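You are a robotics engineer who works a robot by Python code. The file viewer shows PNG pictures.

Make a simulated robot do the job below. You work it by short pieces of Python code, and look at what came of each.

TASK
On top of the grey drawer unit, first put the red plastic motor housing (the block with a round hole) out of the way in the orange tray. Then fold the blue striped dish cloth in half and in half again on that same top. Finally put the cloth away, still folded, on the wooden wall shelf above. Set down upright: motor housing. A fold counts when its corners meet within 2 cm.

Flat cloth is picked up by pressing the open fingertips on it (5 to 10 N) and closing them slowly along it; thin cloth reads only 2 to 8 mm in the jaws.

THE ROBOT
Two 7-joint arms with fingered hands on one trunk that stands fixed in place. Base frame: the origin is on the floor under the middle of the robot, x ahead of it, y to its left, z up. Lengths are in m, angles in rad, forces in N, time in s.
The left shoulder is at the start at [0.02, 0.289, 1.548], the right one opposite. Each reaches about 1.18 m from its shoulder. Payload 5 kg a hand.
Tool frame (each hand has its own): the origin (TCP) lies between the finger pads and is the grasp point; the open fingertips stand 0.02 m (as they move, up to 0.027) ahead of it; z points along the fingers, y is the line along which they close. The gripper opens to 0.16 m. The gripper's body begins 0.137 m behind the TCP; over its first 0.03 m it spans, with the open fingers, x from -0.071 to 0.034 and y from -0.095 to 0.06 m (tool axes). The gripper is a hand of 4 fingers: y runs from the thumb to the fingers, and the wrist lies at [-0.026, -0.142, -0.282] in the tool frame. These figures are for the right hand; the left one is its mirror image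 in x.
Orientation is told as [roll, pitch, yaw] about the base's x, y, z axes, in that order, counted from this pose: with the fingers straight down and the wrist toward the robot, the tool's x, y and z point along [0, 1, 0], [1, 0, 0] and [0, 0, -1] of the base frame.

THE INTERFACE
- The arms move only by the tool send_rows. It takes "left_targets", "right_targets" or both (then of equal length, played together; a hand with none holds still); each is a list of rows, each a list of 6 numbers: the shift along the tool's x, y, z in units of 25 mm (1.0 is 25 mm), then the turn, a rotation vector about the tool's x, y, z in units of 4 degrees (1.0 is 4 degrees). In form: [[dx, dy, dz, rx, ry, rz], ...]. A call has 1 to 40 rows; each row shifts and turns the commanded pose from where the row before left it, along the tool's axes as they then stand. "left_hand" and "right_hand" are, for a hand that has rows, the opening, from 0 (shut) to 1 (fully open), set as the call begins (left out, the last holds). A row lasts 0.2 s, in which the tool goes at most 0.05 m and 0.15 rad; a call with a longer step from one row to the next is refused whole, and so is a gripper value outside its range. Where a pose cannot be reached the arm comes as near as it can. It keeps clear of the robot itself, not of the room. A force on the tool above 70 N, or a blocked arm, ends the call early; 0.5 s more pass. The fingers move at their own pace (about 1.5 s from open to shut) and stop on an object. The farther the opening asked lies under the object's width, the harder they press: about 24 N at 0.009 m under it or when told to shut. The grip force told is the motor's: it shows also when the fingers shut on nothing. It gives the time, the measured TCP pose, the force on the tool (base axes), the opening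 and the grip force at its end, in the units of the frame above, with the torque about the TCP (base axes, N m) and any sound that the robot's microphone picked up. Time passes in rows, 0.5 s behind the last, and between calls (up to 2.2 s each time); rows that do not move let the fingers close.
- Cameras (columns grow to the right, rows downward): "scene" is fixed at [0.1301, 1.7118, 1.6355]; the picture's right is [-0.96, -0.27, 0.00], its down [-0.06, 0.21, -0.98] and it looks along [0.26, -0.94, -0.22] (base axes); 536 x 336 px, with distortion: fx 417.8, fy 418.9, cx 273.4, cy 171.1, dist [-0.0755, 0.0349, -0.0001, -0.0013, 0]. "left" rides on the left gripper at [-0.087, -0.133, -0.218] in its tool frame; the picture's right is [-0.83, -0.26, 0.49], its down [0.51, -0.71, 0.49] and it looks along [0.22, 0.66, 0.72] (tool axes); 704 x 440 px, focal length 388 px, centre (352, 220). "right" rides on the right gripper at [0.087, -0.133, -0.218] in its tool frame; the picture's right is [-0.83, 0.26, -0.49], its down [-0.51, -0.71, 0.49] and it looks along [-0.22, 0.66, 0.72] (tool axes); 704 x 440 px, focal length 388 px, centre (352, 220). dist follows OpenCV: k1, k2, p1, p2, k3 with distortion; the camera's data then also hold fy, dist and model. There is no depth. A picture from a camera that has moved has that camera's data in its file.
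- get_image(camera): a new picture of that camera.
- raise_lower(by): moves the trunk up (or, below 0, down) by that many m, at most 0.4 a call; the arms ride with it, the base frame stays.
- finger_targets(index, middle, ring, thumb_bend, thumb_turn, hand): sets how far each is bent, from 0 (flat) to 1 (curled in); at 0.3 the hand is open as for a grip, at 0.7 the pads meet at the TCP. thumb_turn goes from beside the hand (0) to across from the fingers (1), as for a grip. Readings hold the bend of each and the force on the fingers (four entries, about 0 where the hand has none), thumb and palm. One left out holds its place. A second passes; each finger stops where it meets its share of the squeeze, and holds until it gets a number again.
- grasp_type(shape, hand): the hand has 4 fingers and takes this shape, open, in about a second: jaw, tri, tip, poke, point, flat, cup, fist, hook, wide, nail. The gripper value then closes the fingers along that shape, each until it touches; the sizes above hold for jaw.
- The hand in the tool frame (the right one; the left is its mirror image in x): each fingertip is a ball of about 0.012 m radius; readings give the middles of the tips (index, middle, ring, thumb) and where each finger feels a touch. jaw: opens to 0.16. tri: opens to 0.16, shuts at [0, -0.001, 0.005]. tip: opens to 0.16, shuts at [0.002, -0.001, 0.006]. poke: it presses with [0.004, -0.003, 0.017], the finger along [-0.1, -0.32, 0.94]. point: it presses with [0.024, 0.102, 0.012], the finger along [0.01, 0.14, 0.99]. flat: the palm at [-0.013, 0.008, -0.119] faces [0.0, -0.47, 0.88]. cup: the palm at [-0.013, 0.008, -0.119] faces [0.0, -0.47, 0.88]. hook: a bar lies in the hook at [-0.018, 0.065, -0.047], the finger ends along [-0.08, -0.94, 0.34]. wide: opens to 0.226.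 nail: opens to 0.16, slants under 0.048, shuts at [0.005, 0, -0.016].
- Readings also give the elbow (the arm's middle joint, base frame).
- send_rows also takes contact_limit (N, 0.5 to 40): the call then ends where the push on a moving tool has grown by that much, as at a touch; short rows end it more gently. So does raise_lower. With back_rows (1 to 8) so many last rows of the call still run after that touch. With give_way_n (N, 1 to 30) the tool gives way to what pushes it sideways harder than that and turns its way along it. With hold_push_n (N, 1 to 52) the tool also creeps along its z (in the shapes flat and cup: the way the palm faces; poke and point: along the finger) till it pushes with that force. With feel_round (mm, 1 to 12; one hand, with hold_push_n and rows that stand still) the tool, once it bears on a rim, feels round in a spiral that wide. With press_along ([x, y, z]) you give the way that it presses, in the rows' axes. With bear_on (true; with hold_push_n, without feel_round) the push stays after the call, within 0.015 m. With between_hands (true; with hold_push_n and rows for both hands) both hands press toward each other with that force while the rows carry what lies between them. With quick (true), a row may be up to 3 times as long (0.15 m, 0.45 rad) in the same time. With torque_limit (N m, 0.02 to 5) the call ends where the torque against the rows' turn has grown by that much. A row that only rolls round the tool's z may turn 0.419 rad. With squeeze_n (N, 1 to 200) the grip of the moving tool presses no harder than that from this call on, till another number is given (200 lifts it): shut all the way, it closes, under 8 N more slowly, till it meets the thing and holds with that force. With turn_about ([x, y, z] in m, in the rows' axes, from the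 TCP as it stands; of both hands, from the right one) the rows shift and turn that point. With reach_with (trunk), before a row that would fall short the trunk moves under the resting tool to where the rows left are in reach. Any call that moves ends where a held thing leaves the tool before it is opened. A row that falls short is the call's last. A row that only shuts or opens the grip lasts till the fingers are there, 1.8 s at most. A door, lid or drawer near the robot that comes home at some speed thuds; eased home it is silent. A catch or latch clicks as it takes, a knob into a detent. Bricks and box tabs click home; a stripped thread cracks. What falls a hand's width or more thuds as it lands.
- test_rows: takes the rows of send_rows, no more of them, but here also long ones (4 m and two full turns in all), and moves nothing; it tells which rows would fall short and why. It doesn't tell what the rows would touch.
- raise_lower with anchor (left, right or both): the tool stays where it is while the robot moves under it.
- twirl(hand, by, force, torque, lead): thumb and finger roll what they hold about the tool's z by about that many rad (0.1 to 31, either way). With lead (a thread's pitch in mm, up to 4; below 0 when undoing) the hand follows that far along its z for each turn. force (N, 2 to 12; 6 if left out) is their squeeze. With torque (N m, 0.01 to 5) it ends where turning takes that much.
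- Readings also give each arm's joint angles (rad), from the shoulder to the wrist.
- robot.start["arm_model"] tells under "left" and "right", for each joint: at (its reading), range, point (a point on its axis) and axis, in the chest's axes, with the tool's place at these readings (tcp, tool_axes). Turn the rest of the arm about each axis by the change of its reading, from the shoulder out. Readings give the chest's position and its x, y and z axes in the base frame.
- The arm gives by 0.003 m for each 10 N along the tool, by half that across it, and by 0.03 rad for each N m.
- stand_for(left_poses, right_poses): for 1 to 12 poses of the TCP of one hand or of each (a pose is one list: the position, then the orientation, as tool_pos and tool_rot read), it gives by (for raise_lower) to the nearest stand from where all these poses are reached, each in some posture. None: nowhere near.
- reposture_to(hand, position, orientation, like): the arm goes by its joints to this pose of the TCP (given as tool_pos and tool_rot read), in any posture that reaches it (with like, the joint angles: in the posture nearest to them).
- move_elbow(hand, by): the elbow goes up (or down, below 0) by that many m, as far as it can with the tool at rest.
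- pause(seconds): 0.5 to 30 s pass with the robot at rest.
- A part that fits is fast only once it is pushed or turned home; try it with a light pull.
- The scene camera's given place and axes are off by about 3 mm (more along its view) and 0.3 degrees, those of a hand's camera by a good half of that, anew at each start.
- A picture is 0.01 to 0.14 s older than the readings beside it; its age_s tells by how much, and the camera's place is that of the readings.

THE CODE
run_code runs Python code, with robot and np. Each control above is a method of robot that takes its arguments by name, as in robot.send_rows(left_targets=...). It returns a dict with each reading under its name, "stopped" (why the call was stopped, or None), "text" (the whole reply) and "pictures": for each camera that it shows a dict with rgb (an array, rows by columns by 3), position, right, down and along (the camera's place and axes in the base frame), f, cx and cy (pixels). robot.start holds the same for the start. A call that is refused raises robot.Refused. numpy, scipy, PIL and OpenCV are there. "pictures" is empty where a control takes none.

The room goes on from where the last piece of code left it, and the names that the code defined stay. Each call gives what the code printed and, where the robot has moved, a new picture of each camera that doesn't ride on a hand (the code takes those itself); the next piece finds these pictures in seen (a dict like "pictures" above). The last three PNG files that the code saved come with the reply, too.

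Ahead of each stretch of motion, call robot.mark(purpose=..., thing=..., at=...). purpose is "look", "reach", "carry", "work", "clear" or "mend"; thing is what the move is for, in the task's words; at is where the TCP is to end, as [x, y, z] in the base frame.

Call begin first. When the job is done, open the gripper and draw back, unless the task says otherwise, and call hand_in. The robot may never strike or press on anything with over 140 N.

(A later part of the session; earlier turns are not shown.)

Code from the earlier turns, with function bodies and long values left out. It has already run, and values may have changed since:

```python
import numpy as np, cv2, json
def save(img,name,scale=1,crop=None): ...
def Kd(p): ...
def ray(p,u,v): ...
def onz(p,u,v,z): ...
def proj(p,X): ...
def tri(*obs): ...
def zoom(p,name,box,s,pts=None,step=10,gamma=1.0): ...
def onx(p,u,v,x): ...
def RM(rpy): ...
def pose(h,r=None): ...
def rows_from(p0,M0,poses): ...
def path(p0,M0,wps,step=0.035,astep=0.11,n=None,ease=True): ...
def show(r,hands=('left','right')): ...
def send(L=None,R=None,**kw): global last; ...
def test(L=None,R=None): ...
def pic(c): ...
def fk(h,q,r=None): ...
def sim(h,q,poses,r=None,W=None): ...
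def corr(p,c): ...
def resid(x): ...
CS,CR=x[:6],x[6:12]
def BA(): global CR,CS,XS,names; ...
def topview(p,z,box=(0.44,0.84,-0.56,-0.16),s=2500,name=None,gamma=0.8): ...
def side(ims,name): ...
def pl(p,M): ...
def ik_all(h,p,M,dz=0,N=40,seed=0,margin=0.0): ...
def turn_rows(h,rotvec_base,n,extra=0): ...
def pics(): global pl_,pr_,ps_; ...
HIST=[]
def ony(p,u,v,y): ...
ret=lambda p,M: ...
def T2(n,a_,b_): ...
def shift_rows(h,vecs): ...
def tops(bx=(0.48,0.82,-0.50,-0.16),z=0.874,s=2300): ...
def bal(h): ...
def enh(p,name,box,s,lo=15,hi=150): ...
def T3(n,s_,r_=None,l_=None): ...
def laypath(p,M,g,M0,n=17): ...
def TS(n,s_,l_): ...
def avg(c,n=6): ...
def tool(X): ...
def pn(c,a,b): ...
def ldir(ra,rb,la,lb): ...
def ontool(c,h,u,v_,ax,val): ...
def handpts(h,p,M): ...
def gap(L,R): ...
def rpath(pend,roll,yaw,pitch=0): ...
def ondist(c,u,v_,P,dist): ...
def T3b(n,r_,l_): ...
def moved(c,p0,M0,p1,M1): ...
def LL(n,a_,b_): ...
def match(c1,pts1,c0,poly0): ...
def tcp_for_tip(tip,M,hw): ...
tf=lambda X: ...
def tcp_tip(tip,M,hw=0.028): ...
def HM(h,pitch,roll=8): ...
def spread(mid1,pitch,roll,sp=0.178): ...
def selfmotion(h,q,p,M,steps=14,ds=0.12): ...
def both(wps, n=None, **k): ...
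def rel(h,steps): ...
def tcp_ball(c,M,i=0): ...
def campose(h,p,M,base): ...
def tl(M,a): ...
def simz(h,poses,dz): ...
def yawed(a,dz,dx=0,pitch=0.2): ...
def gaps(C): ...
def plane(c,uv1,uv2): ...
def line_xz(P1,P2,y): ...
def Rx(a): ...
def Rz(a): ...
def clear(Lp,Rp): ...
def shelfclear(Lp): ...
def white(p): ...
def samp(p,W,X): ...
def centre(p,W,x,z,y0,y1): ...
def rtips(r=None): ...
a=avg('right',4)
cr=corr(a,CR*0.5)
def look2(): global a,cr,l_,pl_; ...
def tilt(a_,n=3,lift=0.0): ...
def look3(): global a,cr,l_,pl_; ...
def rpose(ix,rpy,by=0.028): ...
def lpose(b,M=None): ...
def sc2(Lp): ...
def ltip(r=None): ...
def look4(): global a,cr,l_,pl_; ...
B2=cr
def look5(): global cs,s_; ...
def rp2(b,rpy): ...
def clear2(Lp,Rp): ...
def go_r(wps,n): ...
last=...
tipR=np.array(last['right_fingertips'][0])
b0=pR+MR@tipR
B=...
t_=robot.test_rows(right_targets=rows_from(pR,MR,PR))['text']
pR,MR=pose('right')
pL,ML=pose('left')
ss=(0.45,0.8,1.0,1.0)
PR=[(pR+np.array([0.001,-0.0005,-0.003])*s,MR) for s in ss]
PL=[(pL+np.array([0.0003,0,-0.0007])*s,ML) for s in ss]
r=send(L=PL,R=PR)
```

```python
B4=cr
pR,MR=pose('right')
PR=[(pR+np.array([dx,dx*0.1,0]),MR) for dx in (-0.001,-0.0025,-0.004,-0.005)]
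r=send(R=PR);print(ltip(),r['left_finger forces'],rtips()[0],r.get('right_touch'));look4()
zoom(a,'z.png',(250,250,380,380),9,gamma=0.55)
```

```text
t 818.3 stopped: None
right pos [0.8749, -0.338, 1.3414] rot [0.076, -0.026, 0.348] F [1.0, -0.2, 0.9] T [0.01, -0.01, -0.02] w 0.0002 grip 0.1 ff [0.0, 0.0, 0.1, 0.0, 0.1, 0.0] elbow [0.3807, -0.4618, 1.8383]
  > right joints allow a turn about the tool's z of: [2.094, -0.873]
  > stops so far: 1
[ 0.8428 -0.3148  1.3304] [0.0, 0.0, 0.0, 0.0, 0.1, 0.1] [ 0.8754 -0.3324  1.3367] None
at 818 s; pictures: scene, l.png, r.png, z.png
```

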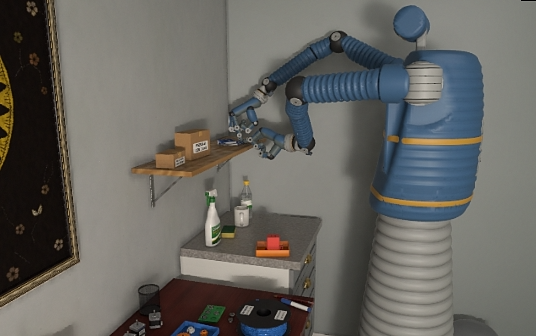

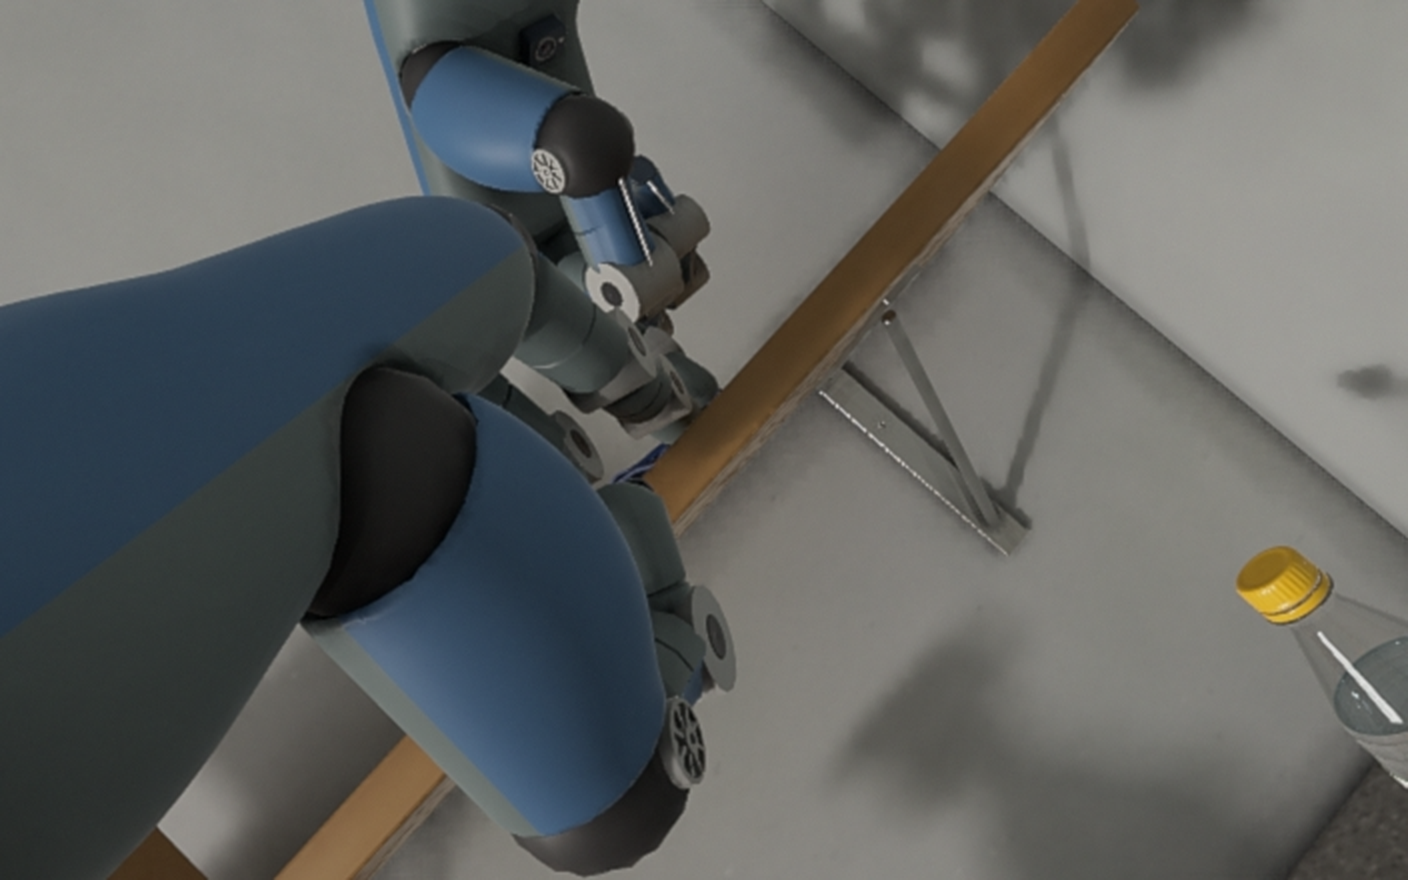

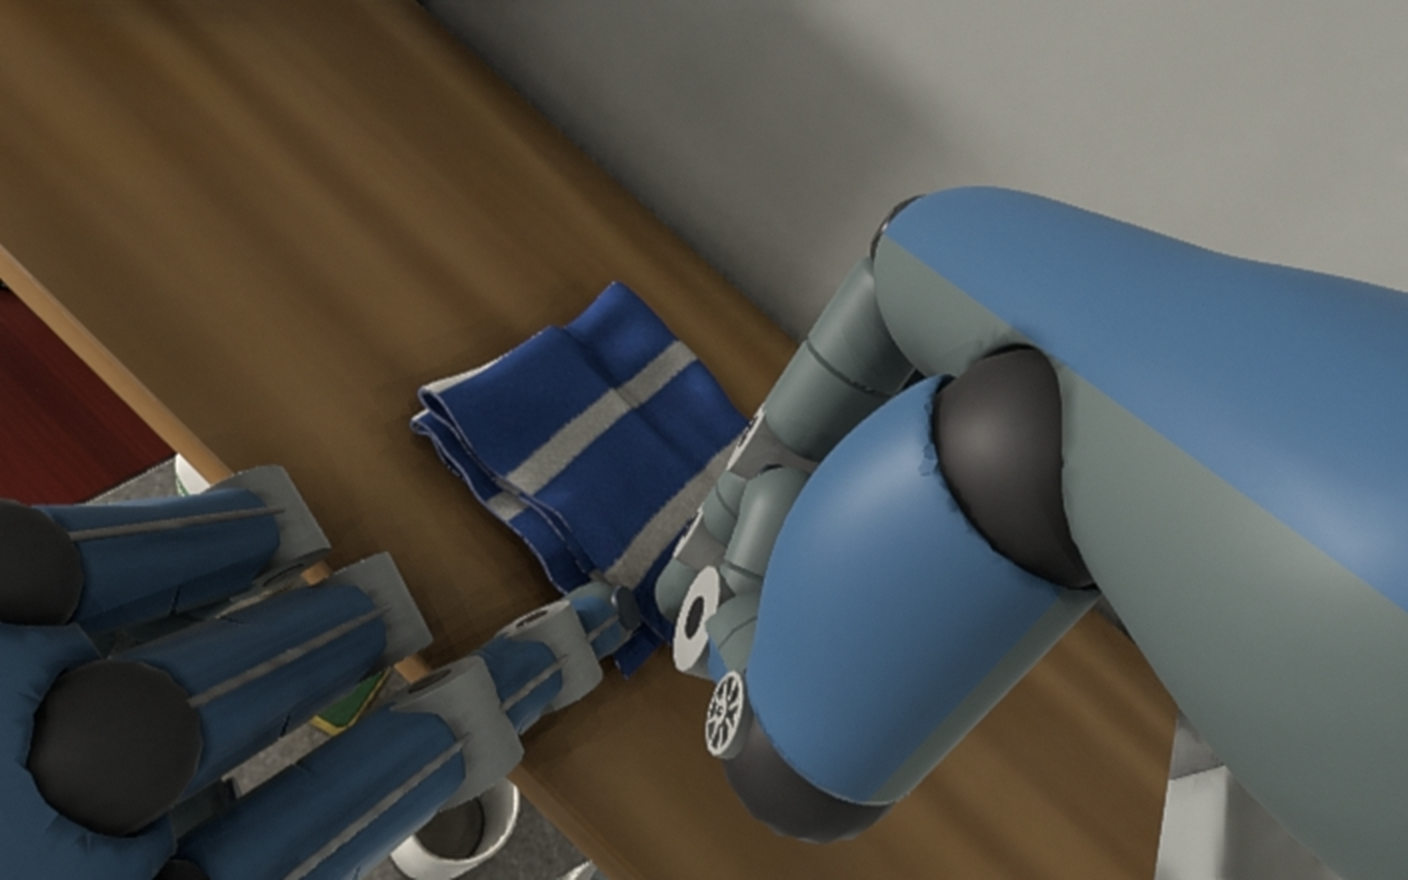

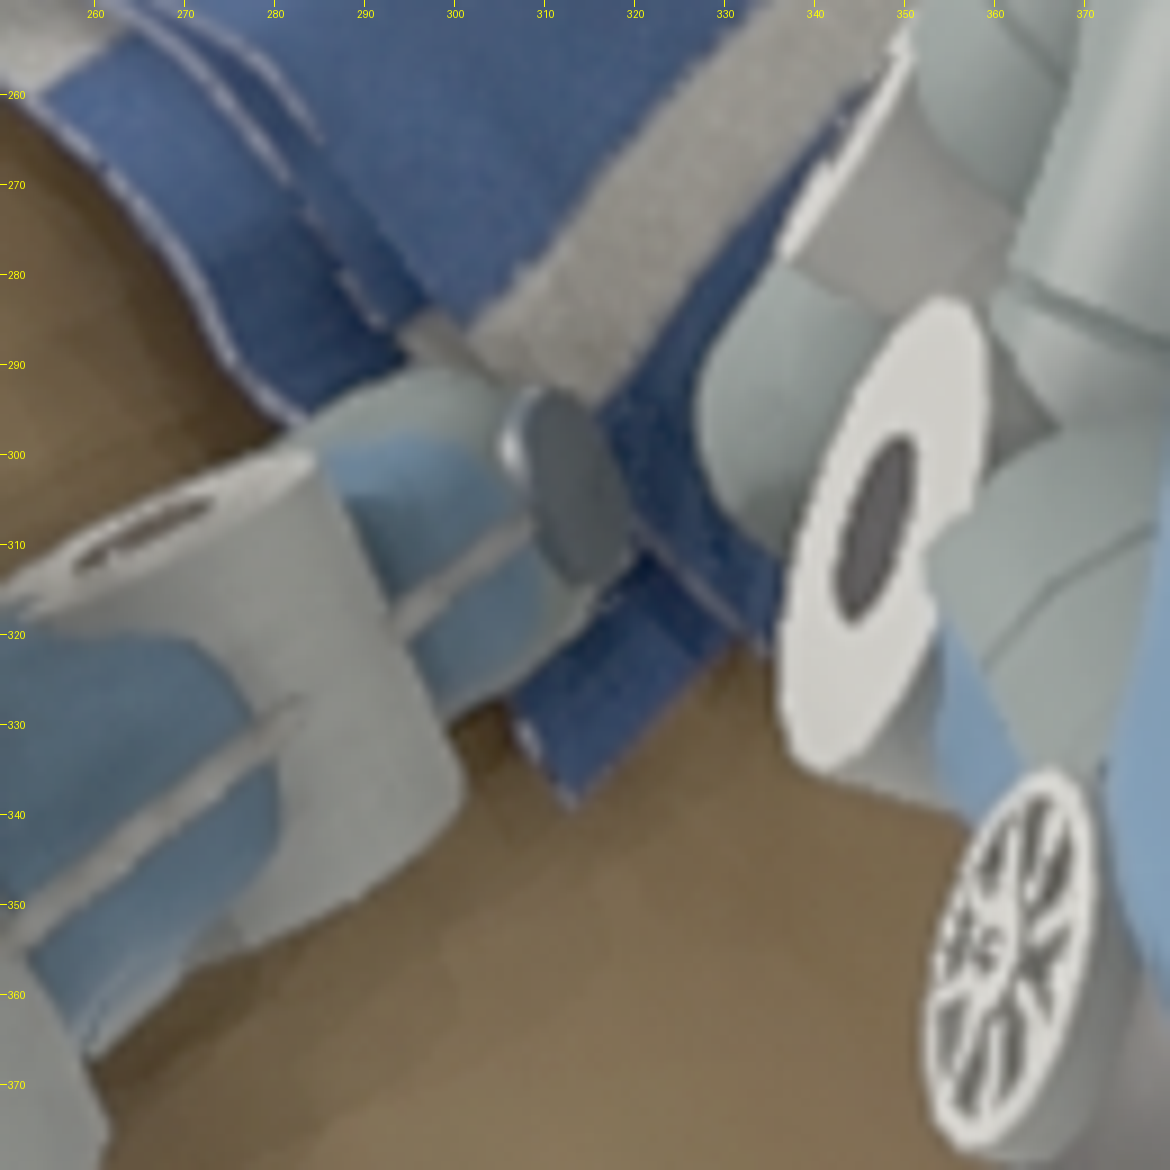

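```python
B5=cr
pR,MR=pose('right')
PR=[(pR+np.array([dx,dx*0.1,0]),MR) for dx in (-0.001,-0.0028,-0.0047,-0.006)]
r=send(R=PR);print(ltip(),r['left_finger forces'],rtips()[0],r.get('right_touch'));look4()
zoom(a,'z.png',(250,250,380,380),9,gamma=0.55)
s_=avg('scene',8);cs=corr(s_,CS);zoom(s_,'z2.png',(205,112,275,157),18,gamma=0.7)
```

```text
t 819.6 stopped: None
right pos [0.8685, -0.3397, 1.3415] rot [0.076, -0.026, 0.348] F [1.0, 0.0, -0.6] T [-0.01, -0.02, -0.03] w 0.0002 grip 0.0 ff [0.0, 0.1, 0.0, 0.0, 0.0, 0.1] elbow [0.3768, -0.4645, 1.8373]
  > right joints allow a turn about the tool's z of: [2.094, -0.873]
  > stops so far: 1
[ 0.8429 -0.3147  1.3305] [0.1, 0.0, 0.0, 0.1, 0.0, 0.0] [ 0.8679 -0.3336  1.3371] None
at 820 s; pictures: scene, r.png, z.png, z2.png
```

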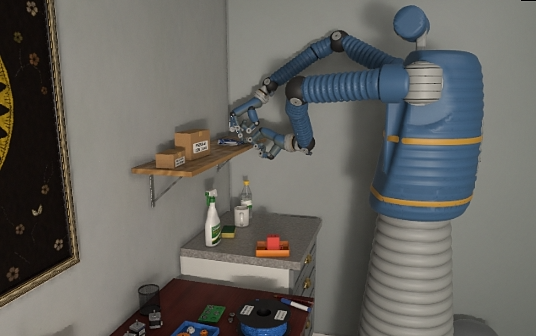

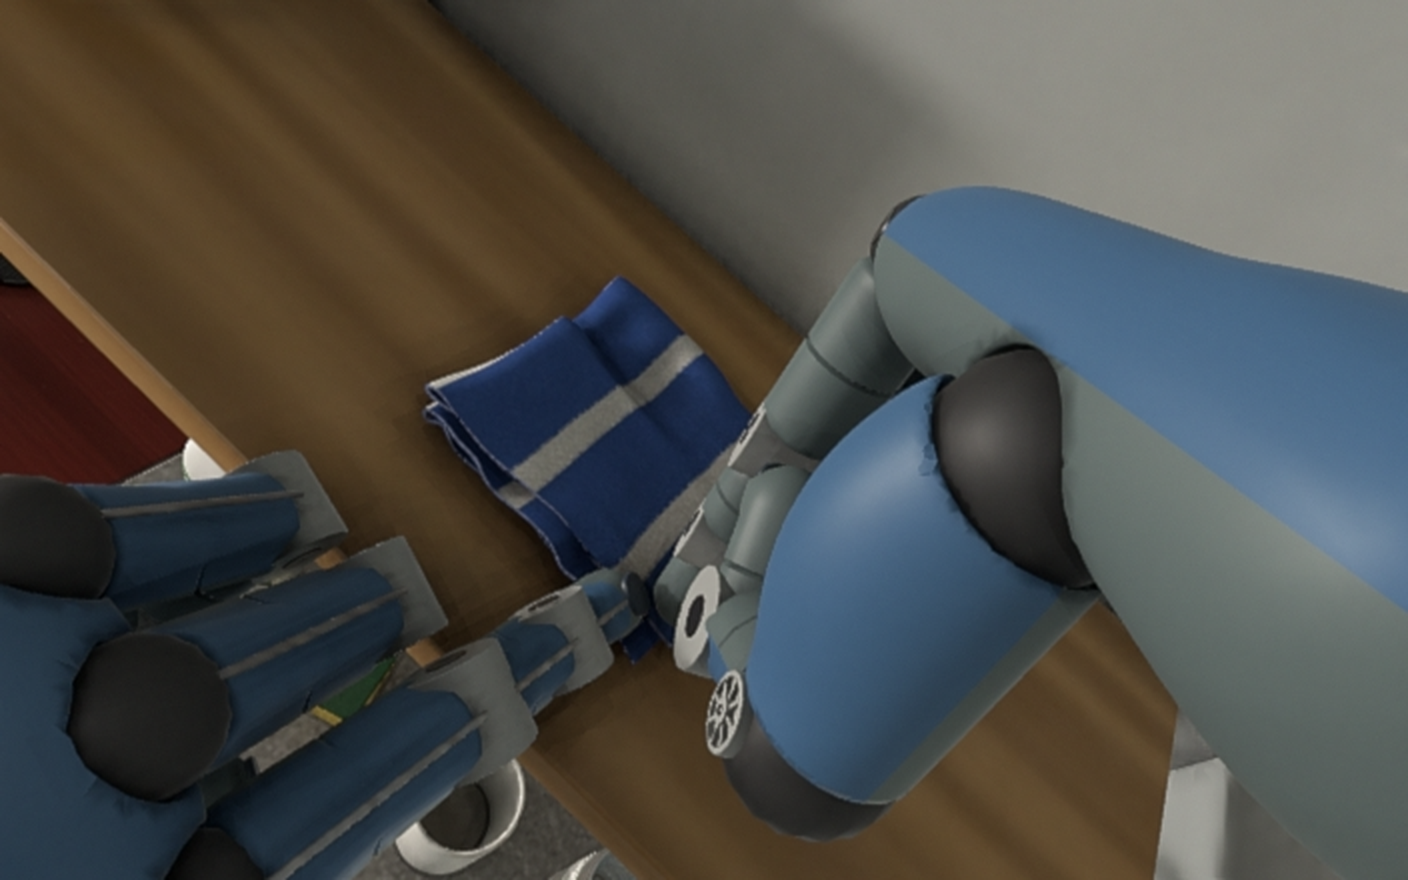

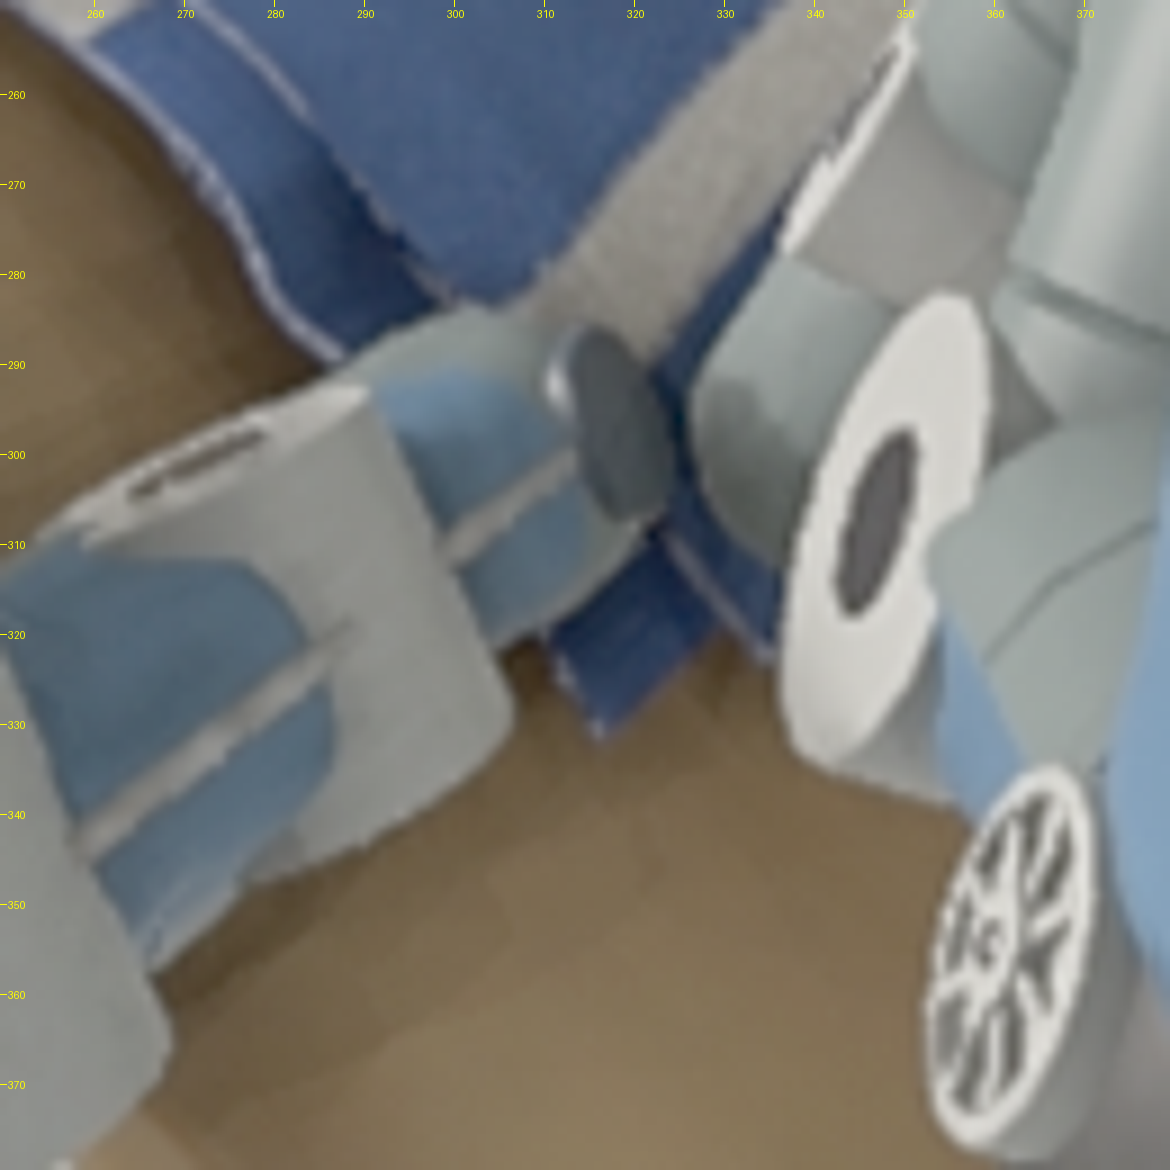

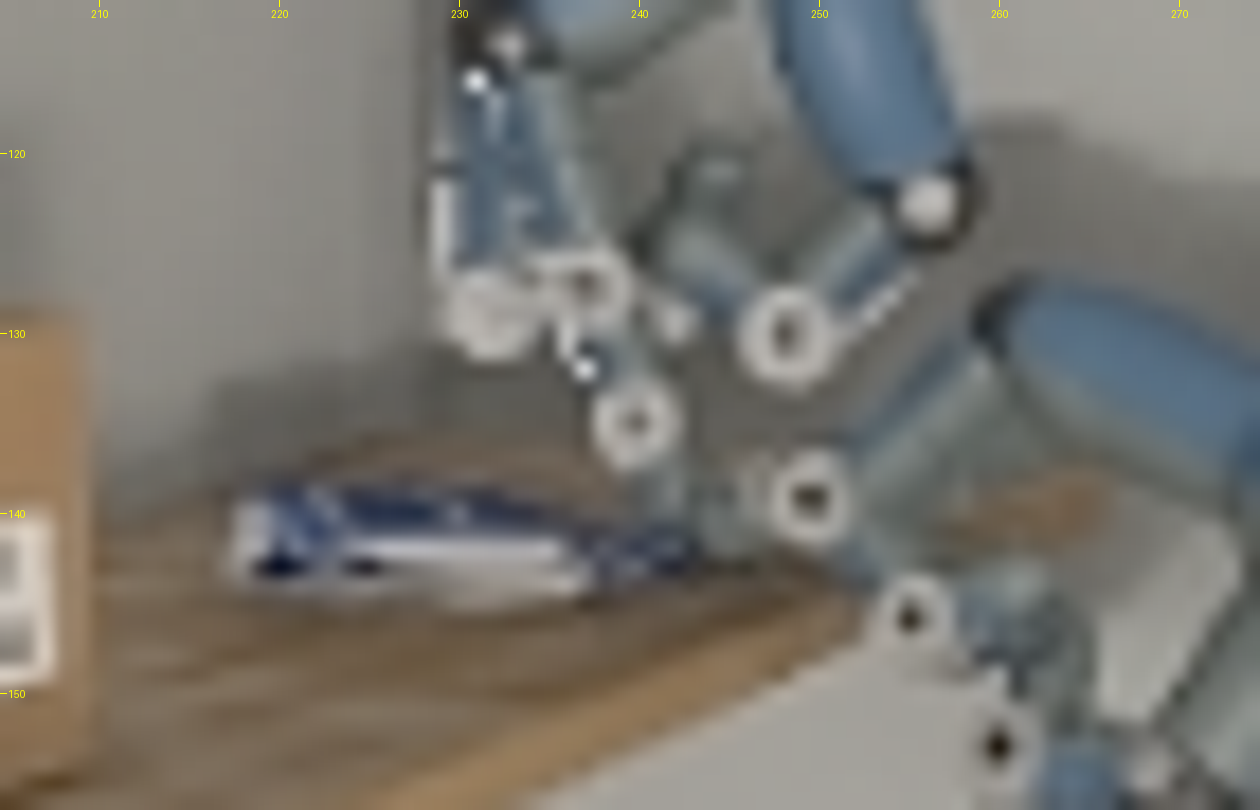

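```python
B6=cr
pR,MR=pose('right')
gR=pR+np.array([0.008,-0.006,0.045])
robot.mark(purpose='clear',thing='dish cloth',at=[float(x) for x in gR])
PR=[(pR+np.array(d),MR) for d in ((0,0,0.0015),(0,0,0.005),(0.0005,-0.0005,0.012),(0.003,-0.002,0.024),(0.006,-0.005,0.037),(0.008,-0.006,0.045))]
r=send(R=PR)
if r['stopped'] and 'held thing left' in r['stopped']:
    p,M=pose('right');r=send(R=path(p,M,[(gR,MR)],n=5))
print(ltip(),rtips()[0]);look4()
zoom(a,'z.png',(220,280,330,380),11,gamma=0.55)
s_=avg('scene',8);cs=corr(s_,CS);zoom(s_,'z2.png',(205,112,275,157),18,gamma=0.7)
```

```text
t 821.5 stopped: None
right pos [0.8767, -0.3447, 1.3846] rot [0.079, -0.025, 0.347] F [-0.7, 0.3, 0.5] T [-0.03, 0.03, -0.03] w 0.0002 grip 0.1 ff [0.1, 0.0, 0.0, 0.0, 0.1, 0.0] elbow [0.3704, -0.458, 1.8567]
  > right joints allow a turn about the tool's z of: [2.094, -0.873]
  > stops so far: 1
[ 0.8429 -0.3147  1.3304] [ 0.8772 -0.3392  1.3795]
at 822 s; pictures: scene, r.png, z.png, z2.png
```

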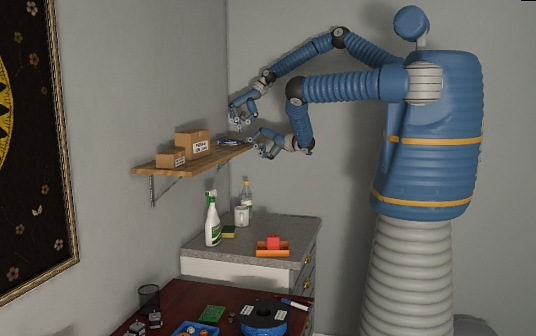

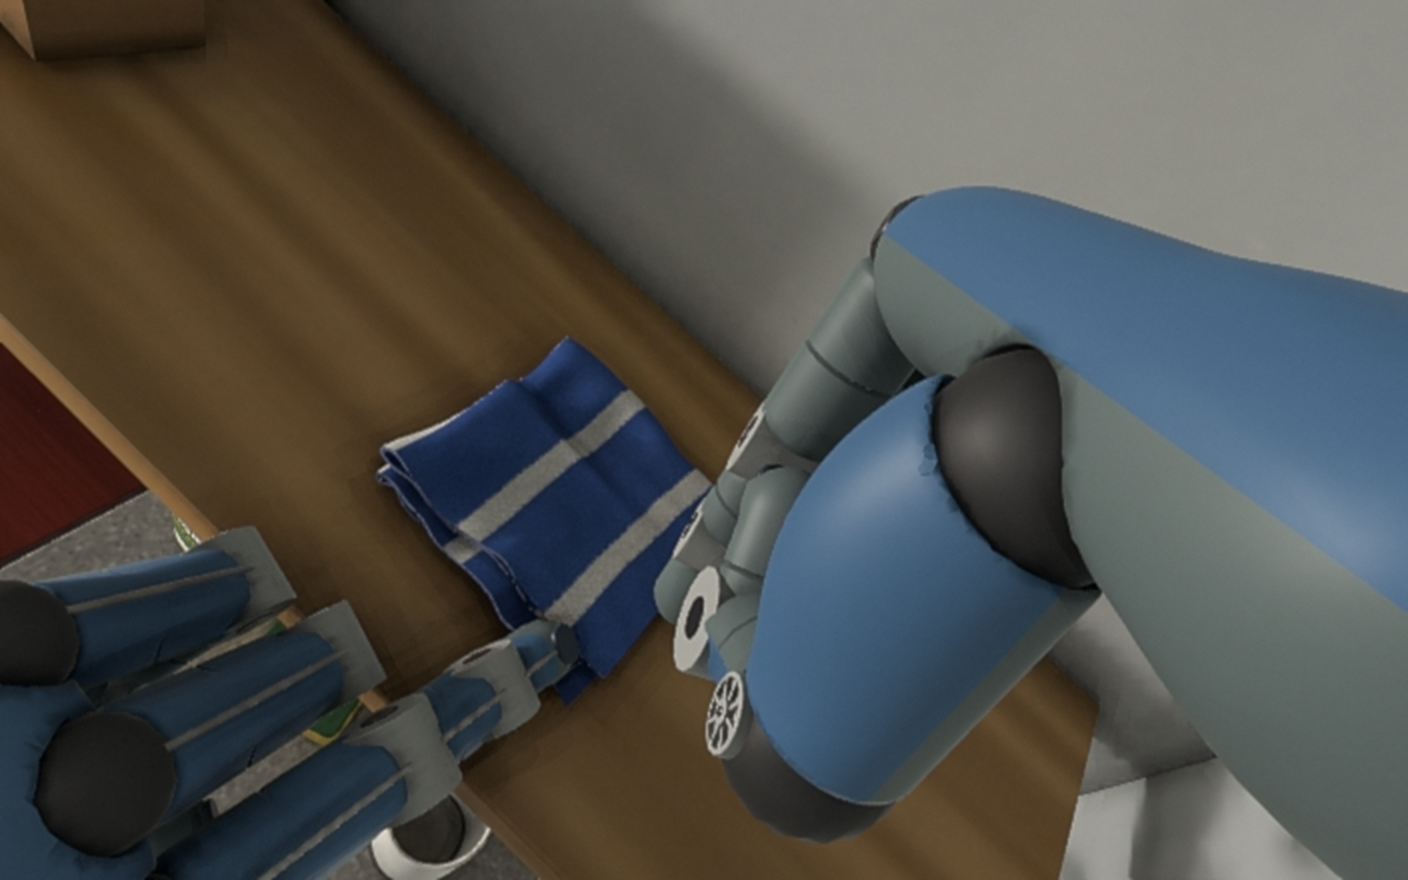

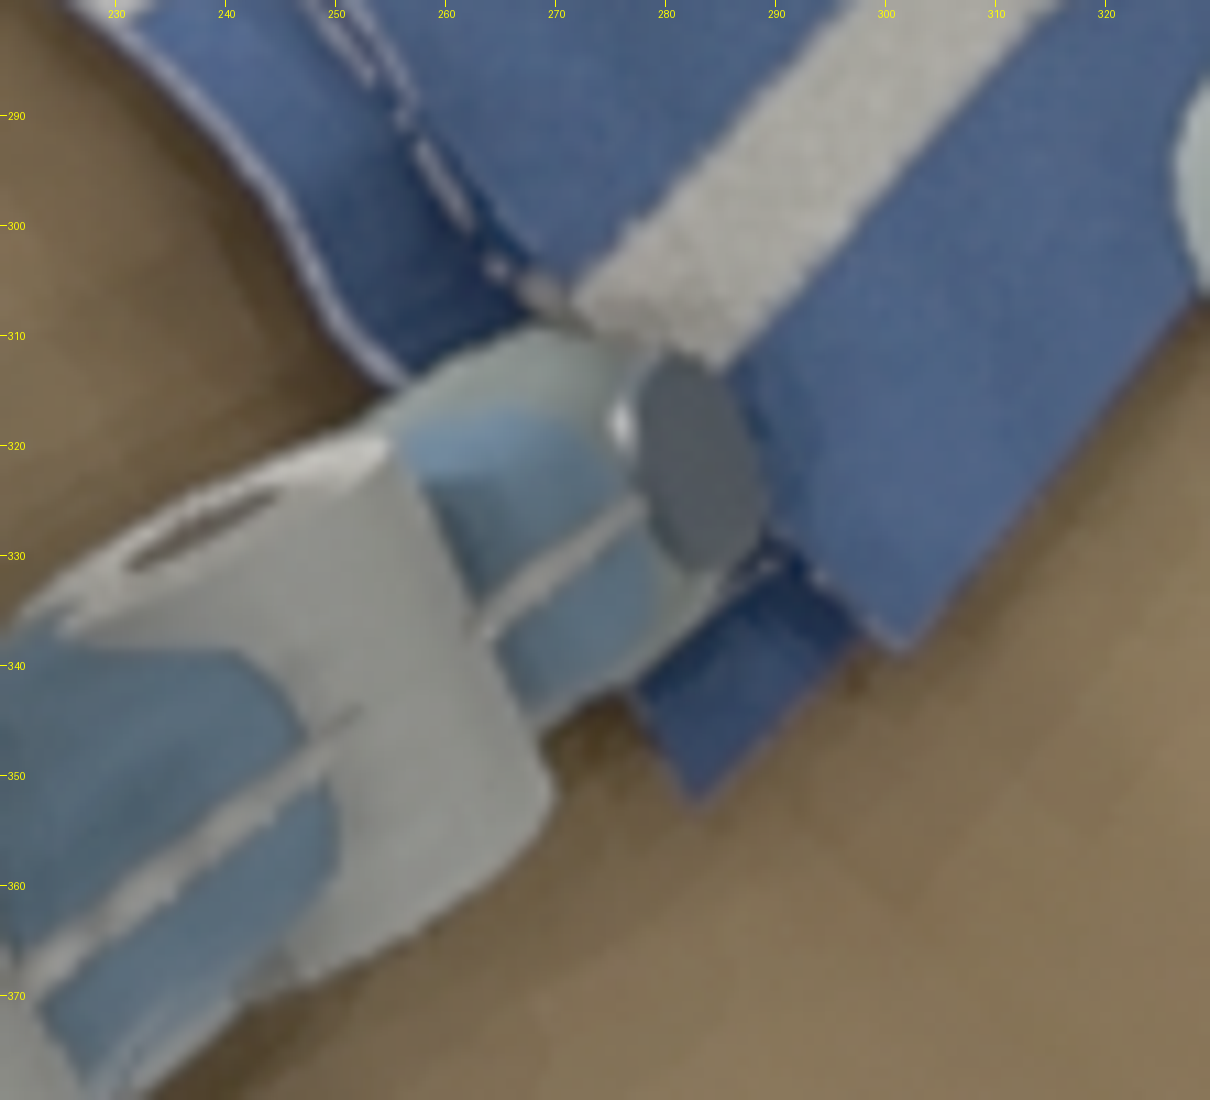

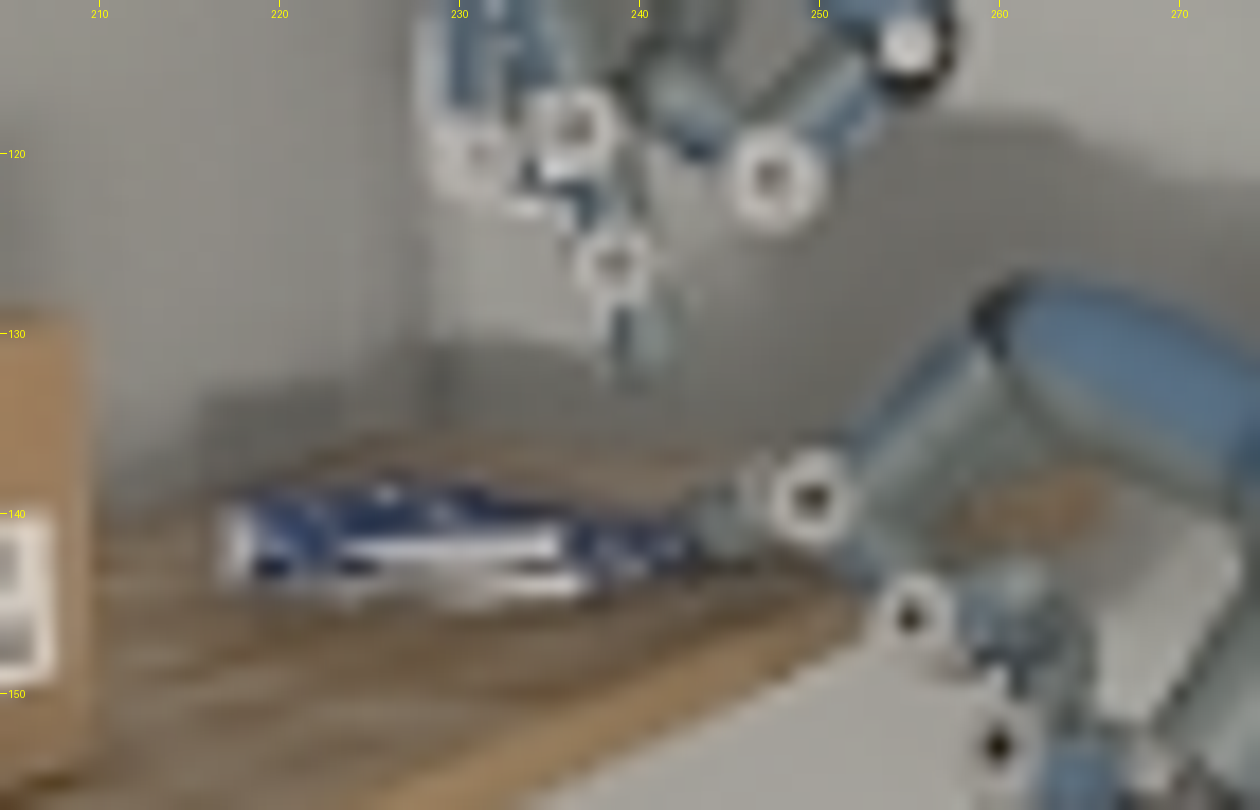

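```python
for z in (1.325,1.328,1.331):
    c1=onz(cr,302,339.5,z);c4=onz(cr,283,353.5,1.3195);print(z,c1,c4,c1-c4,np.linalg.norm(c1-c4))
print('with finger on',onz(B6,335.5,323,1.326),onz(B6,316.5,332,1.3195))
print('low s2',onz(cr,256,315,1.3215),'top s2',onz(cr,271.5,306.5,1.328),'2nd',onz(cr,266,305,1.325))
```

```text
1.325 [ 0.8618 -0.3398  1.325 ] [ 0.8459 -0.3361  1.3195] [ 0.0159 -0.0036  0.0055] 0.017216625127937955
1.328 [ 0.8603 -0.3397  1.328 ] [ 0.8459 -0.3361  1.3195] [ 0.0144 -0.0035  0.0085] 0.017101646980135183
1.331 [ 0.8588 -0.3396  1.331 ] [ 0.8459 -0.3361  1.3195] [ 0.0129 -0.0034  0.0115] 0.017634658964466254
with finger on [ 0.8557 -0.3423  1.326 ] [ 0.8445 -0.3368  1.3195]
low s2 [ 0.8519 -0.3012  1.3215] top s2 [ 0.8625 -0.3054  1.328 ] 2nd [ 0.8617 -0.3013  1.325 ]
at 822 s; pictures: none, as the robot has not moved
```

```python
pL,ML=pose('left')
D=[(-0.002,0,0.0005),(-0.007,0,0.001),(-0.014,0.001,0.003),(-0.021,0.003,0.007),(-0.026,0.005,0.011),(-0.028,0.006,0.013)]
PL=[(pL+np.array(d),ML) for d in D]
print([clear2(x,pose('right')) for x in PL])
robot.mark(purpose='clear',thing='dish cloth',at=[float(x) for x in PL[-1][0]])
r=send(L=PL)
print(ltip());look4()
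zoom(a,'z.png',(235,290,320,370),14,gamma=0.55)
l_=avg('left',4);u,v=proj(l_,np.array([0.855,-0.333,1.326]))[0];print(u,v,l_['position']);zoom(l_,'z3.png',(int(u)-45,int(v)-30,int(u)+25,int(v)+40),14,gamma=0.6)
```

```text
[(0.0411, 0.038, (1, 0)), (0.0435, 0.042, (1, 0)), (0.0469, 0.047, (1, 0)), (0.0501, 0.053, (1, 0)), (0.0525, 0.057, (1, 0)), (0.0535, 0.059, (1, 0))]
t 822.8 stopped: stopped in row 5 (left hand): the held thing left the tool; the commanded pose is now the measured one
left pos [0.7776, -0.2669, 1.2743] rot [0.44, -0.797, -0.606] F [-0.2, 1.2, -0.2] T [0.01, 0.0, -0.01] w 0.1046 grip 0.1 ff [0.0, 0.1, 0.1, 0.1, 0.1, 0.0] elbow [0.4486, 0.1576, 1.6089]
  > left joints allow a turn about the tool's z of: [2.443, -0.873]
  > stops so far: 1
  > stopped in row 5 (left hand): the held thing left the tool; the commanded pose is now the measured one
[ 0.8313 -0.3138  1.3334]
356.7235353115389 199.77423183141997 [ 0.5094 -0.2905  1.2906]
at 823 s; pictures: scene, r.png, z.png, z3.png
```

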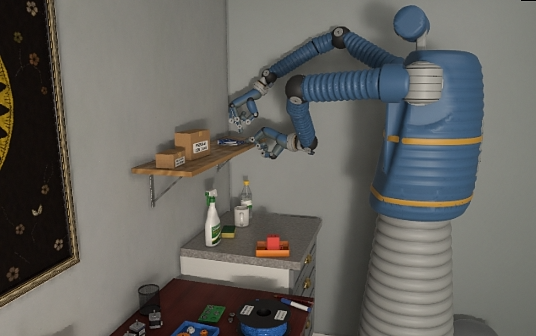

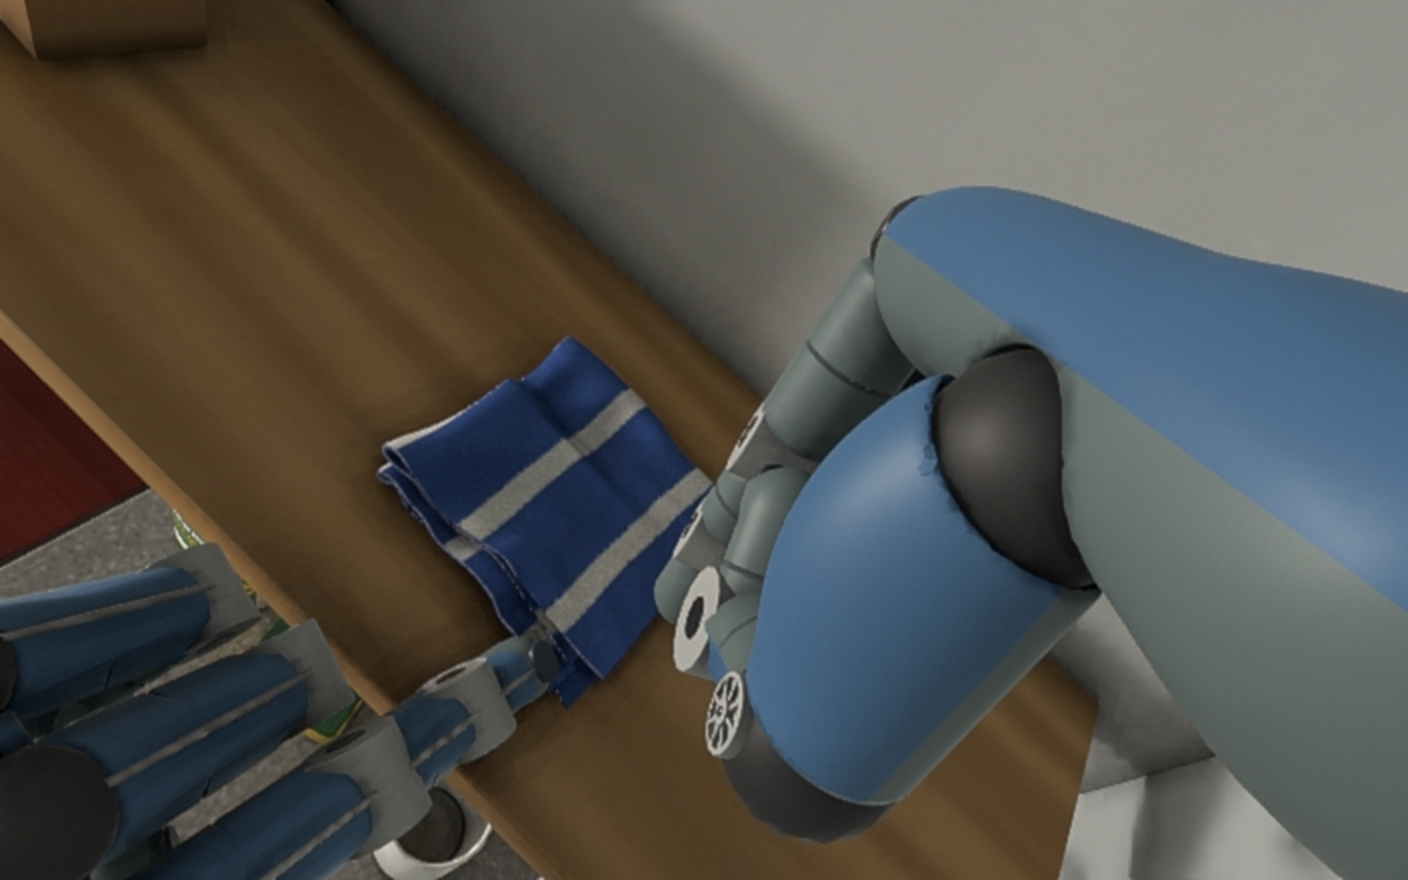

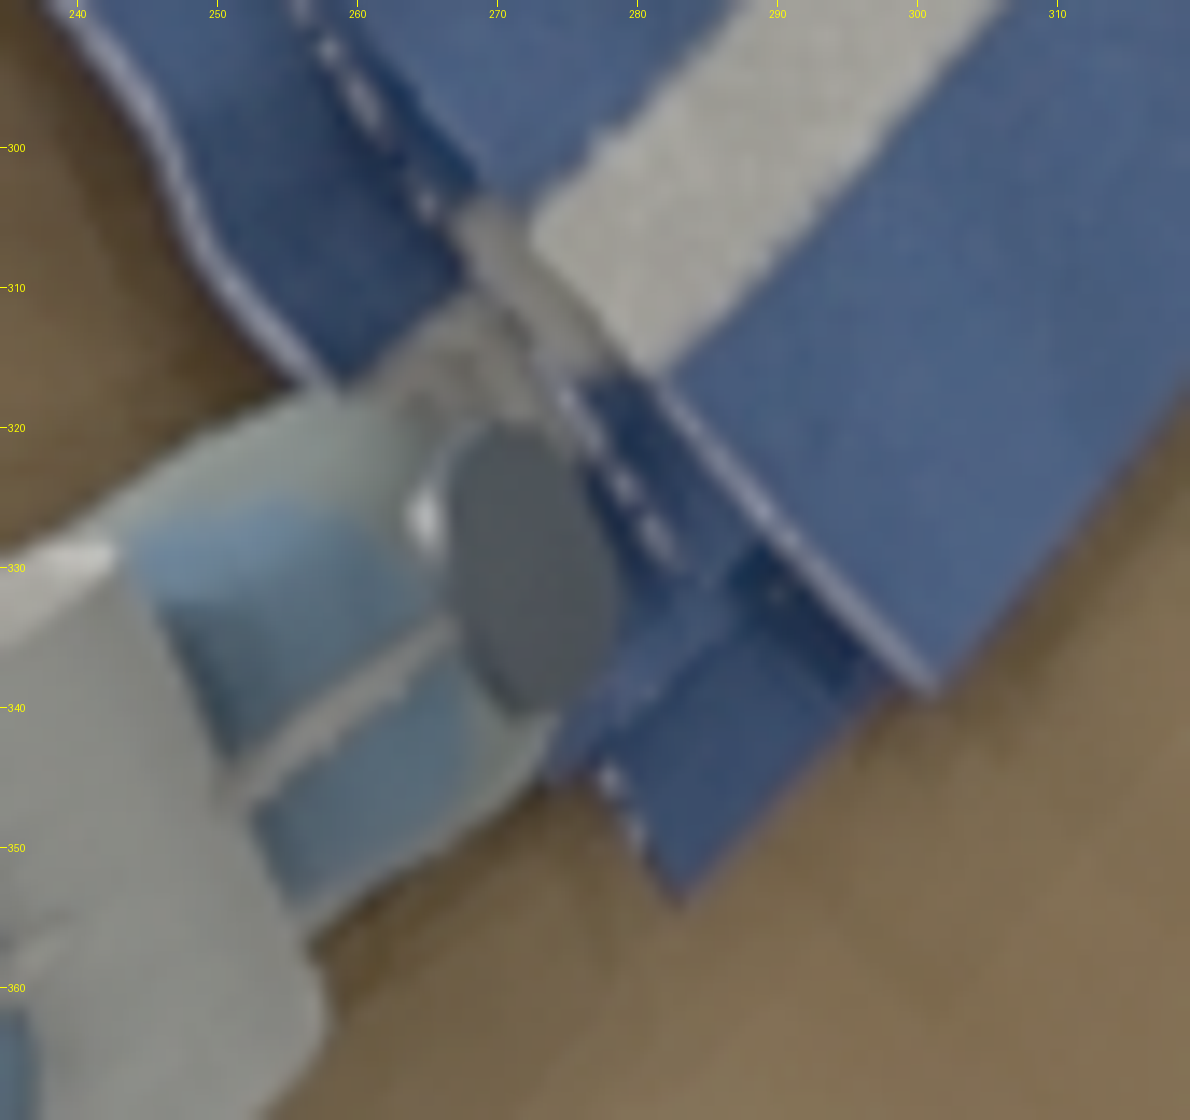

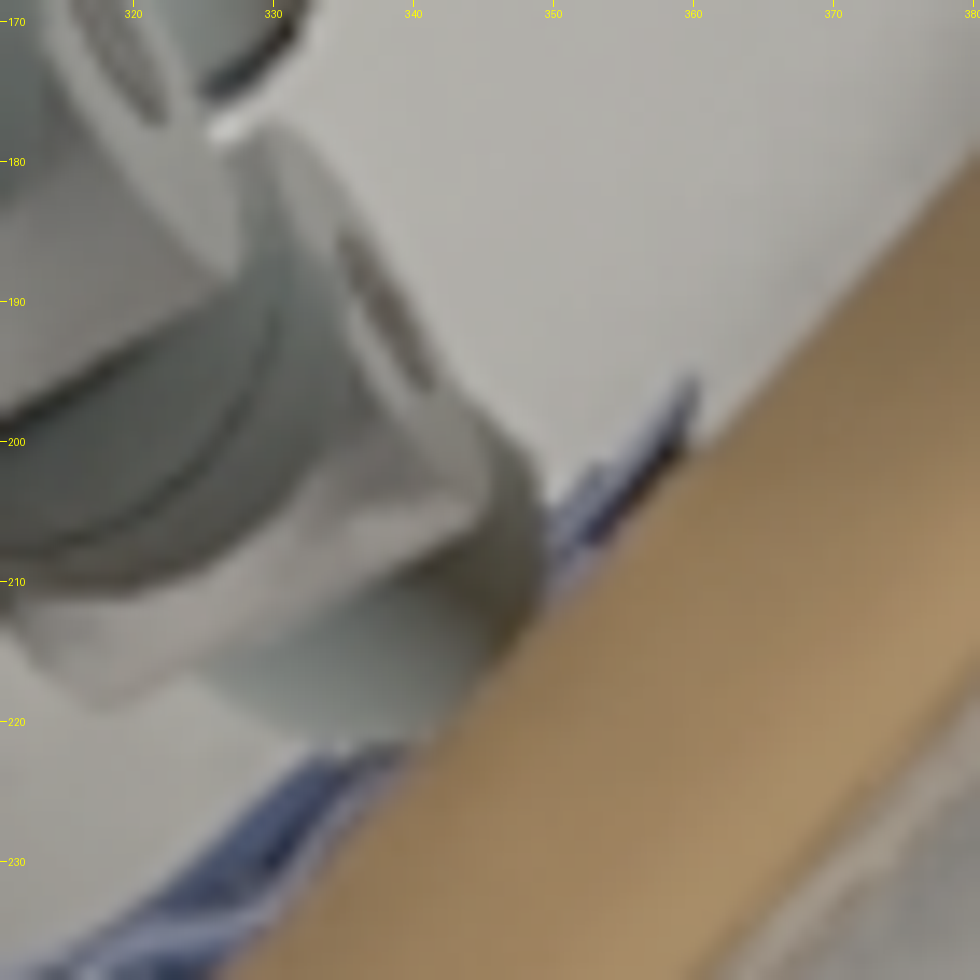

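```python
pl_=l_
C={}
C['C1']=T2('C1',(301.5,339.5),(360.3,194.8))
for z4 in (1.3195,1.321):
    C['C4']=onz(cr,283,354.8,z4);C['C3']=onz(cr,273.5,346,z4+0.003);C['C2']=onz(cr,284,332,z4+0.0065)
    print(C);gaps(C)
```

```text
C1 [ 0.8558 -0.339   1.3267] [0.0004, 0.0004]
{'C1': array([ 0.8558, -0.339 ,  1.3267]), 'C4': array([ 0.8404, -0.3368,  1.3195]), 'C3': array([ 0.8389, -0.3272,  1.3225]), 'C2': array([ 0.8508, -0.3259,  1.326 ])}
C1 C4 [ 0.0154 -0.0022  0.0072] 2D 0.0156 3D 0.0172
C1 C3 [ 0.0169 -0.0118  0.0042] 2D 0.0206 3D 0.0211
C1 C2 [ 0.0051 -0.0132  0.0007] 2D 0.0141 3D 0.0141
C4 C3 [ 0.0015 -0.0096 -0.003 ] 2D 0.0097 3D 0.0102
C4 C2 [-0.0103 -0.0109 -0.0065] 2D 0.0150 3D 0.0164
C3 C2 [-0.0118 -0.0013 -0.0035] 2D 0.0119 3D 0.0124
{'C1': array([ 0.8558, -0.339 ,  1.3267]), 'C4': array([ 0.8398, -0.3368,  1.321 ]), 'C3': array([ 0.8383, -0.3272,  1.324 ]), 'C2': array([ 0.85  , -0.3259,  1.3275])}
C1 C4 [ 0.016  -0.0023  0.0057] 2D 0.0162 3D 0.0172
C1 C3 [ 0.0176 -0.0118  0.0027] 2D 0.0212 3D 0.0213
C1 C2 [ 0.0058 -0.0132 -0.0008] 2D 0.0144 3D 0.0144
C4 C3 [ 0.0015 -0.0096 -0.003 ] 2D 0.0097 3D 0.0101
C4 C2 [-0.0102 -0.0109 -0.0065] 2D 0.0149 3D 0.0163
C3 C2 [-0.0117 -0.0013 -0.0035] 2D 0.0118 3D 0.0123
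at 823 s; pictures: none, as the robot has not moved
```

```python
print(proj(cr,ltip()),cr['position'],campose('right',*pose('right'),a)['position'],last['right_tool_pos'],last['right_tool_rot'],last['chest position'])
print(HIST[-2][1]['position'],HIST[-2][3]['right_tool_pos'],HIST[-2][3]['right_tool_rot'],HIST[-2][3]['chest position'])
pts=np.vstack([proj(cr,ltip()),proj(cr,np.array(list(C.values())))])
circ=[ltip()+0.012*np.array([np.cos(t)*np.array(cr['right'])+np.sin(t)*np.array(cr['down'])][0]) for t in np.linspace(0,6.28,24)]
zoom(a,'z.png',(225,290,320,375),12,gamma=0.55,pts=np.vstack([pts,proj(cr,np.array(circ))]))
```

```text
[[257.0043 335.7346]] [ 0.7183 -0.3288  1.6046] [ 0.7201 -0.3269  1.606 ] [0.8762, -0.345, 1.3843] [0.078, -0.027, 0.348] [0.0139, -0.0061, 1.6305]
[ 0.7238 -0.3274  1.608 ] [0.8767, -0.3447, 1.3846] [0.079, -0.025, 0.347] [0.014, -0.006, 1.6306]
at 823 s; pictures: z.png
```

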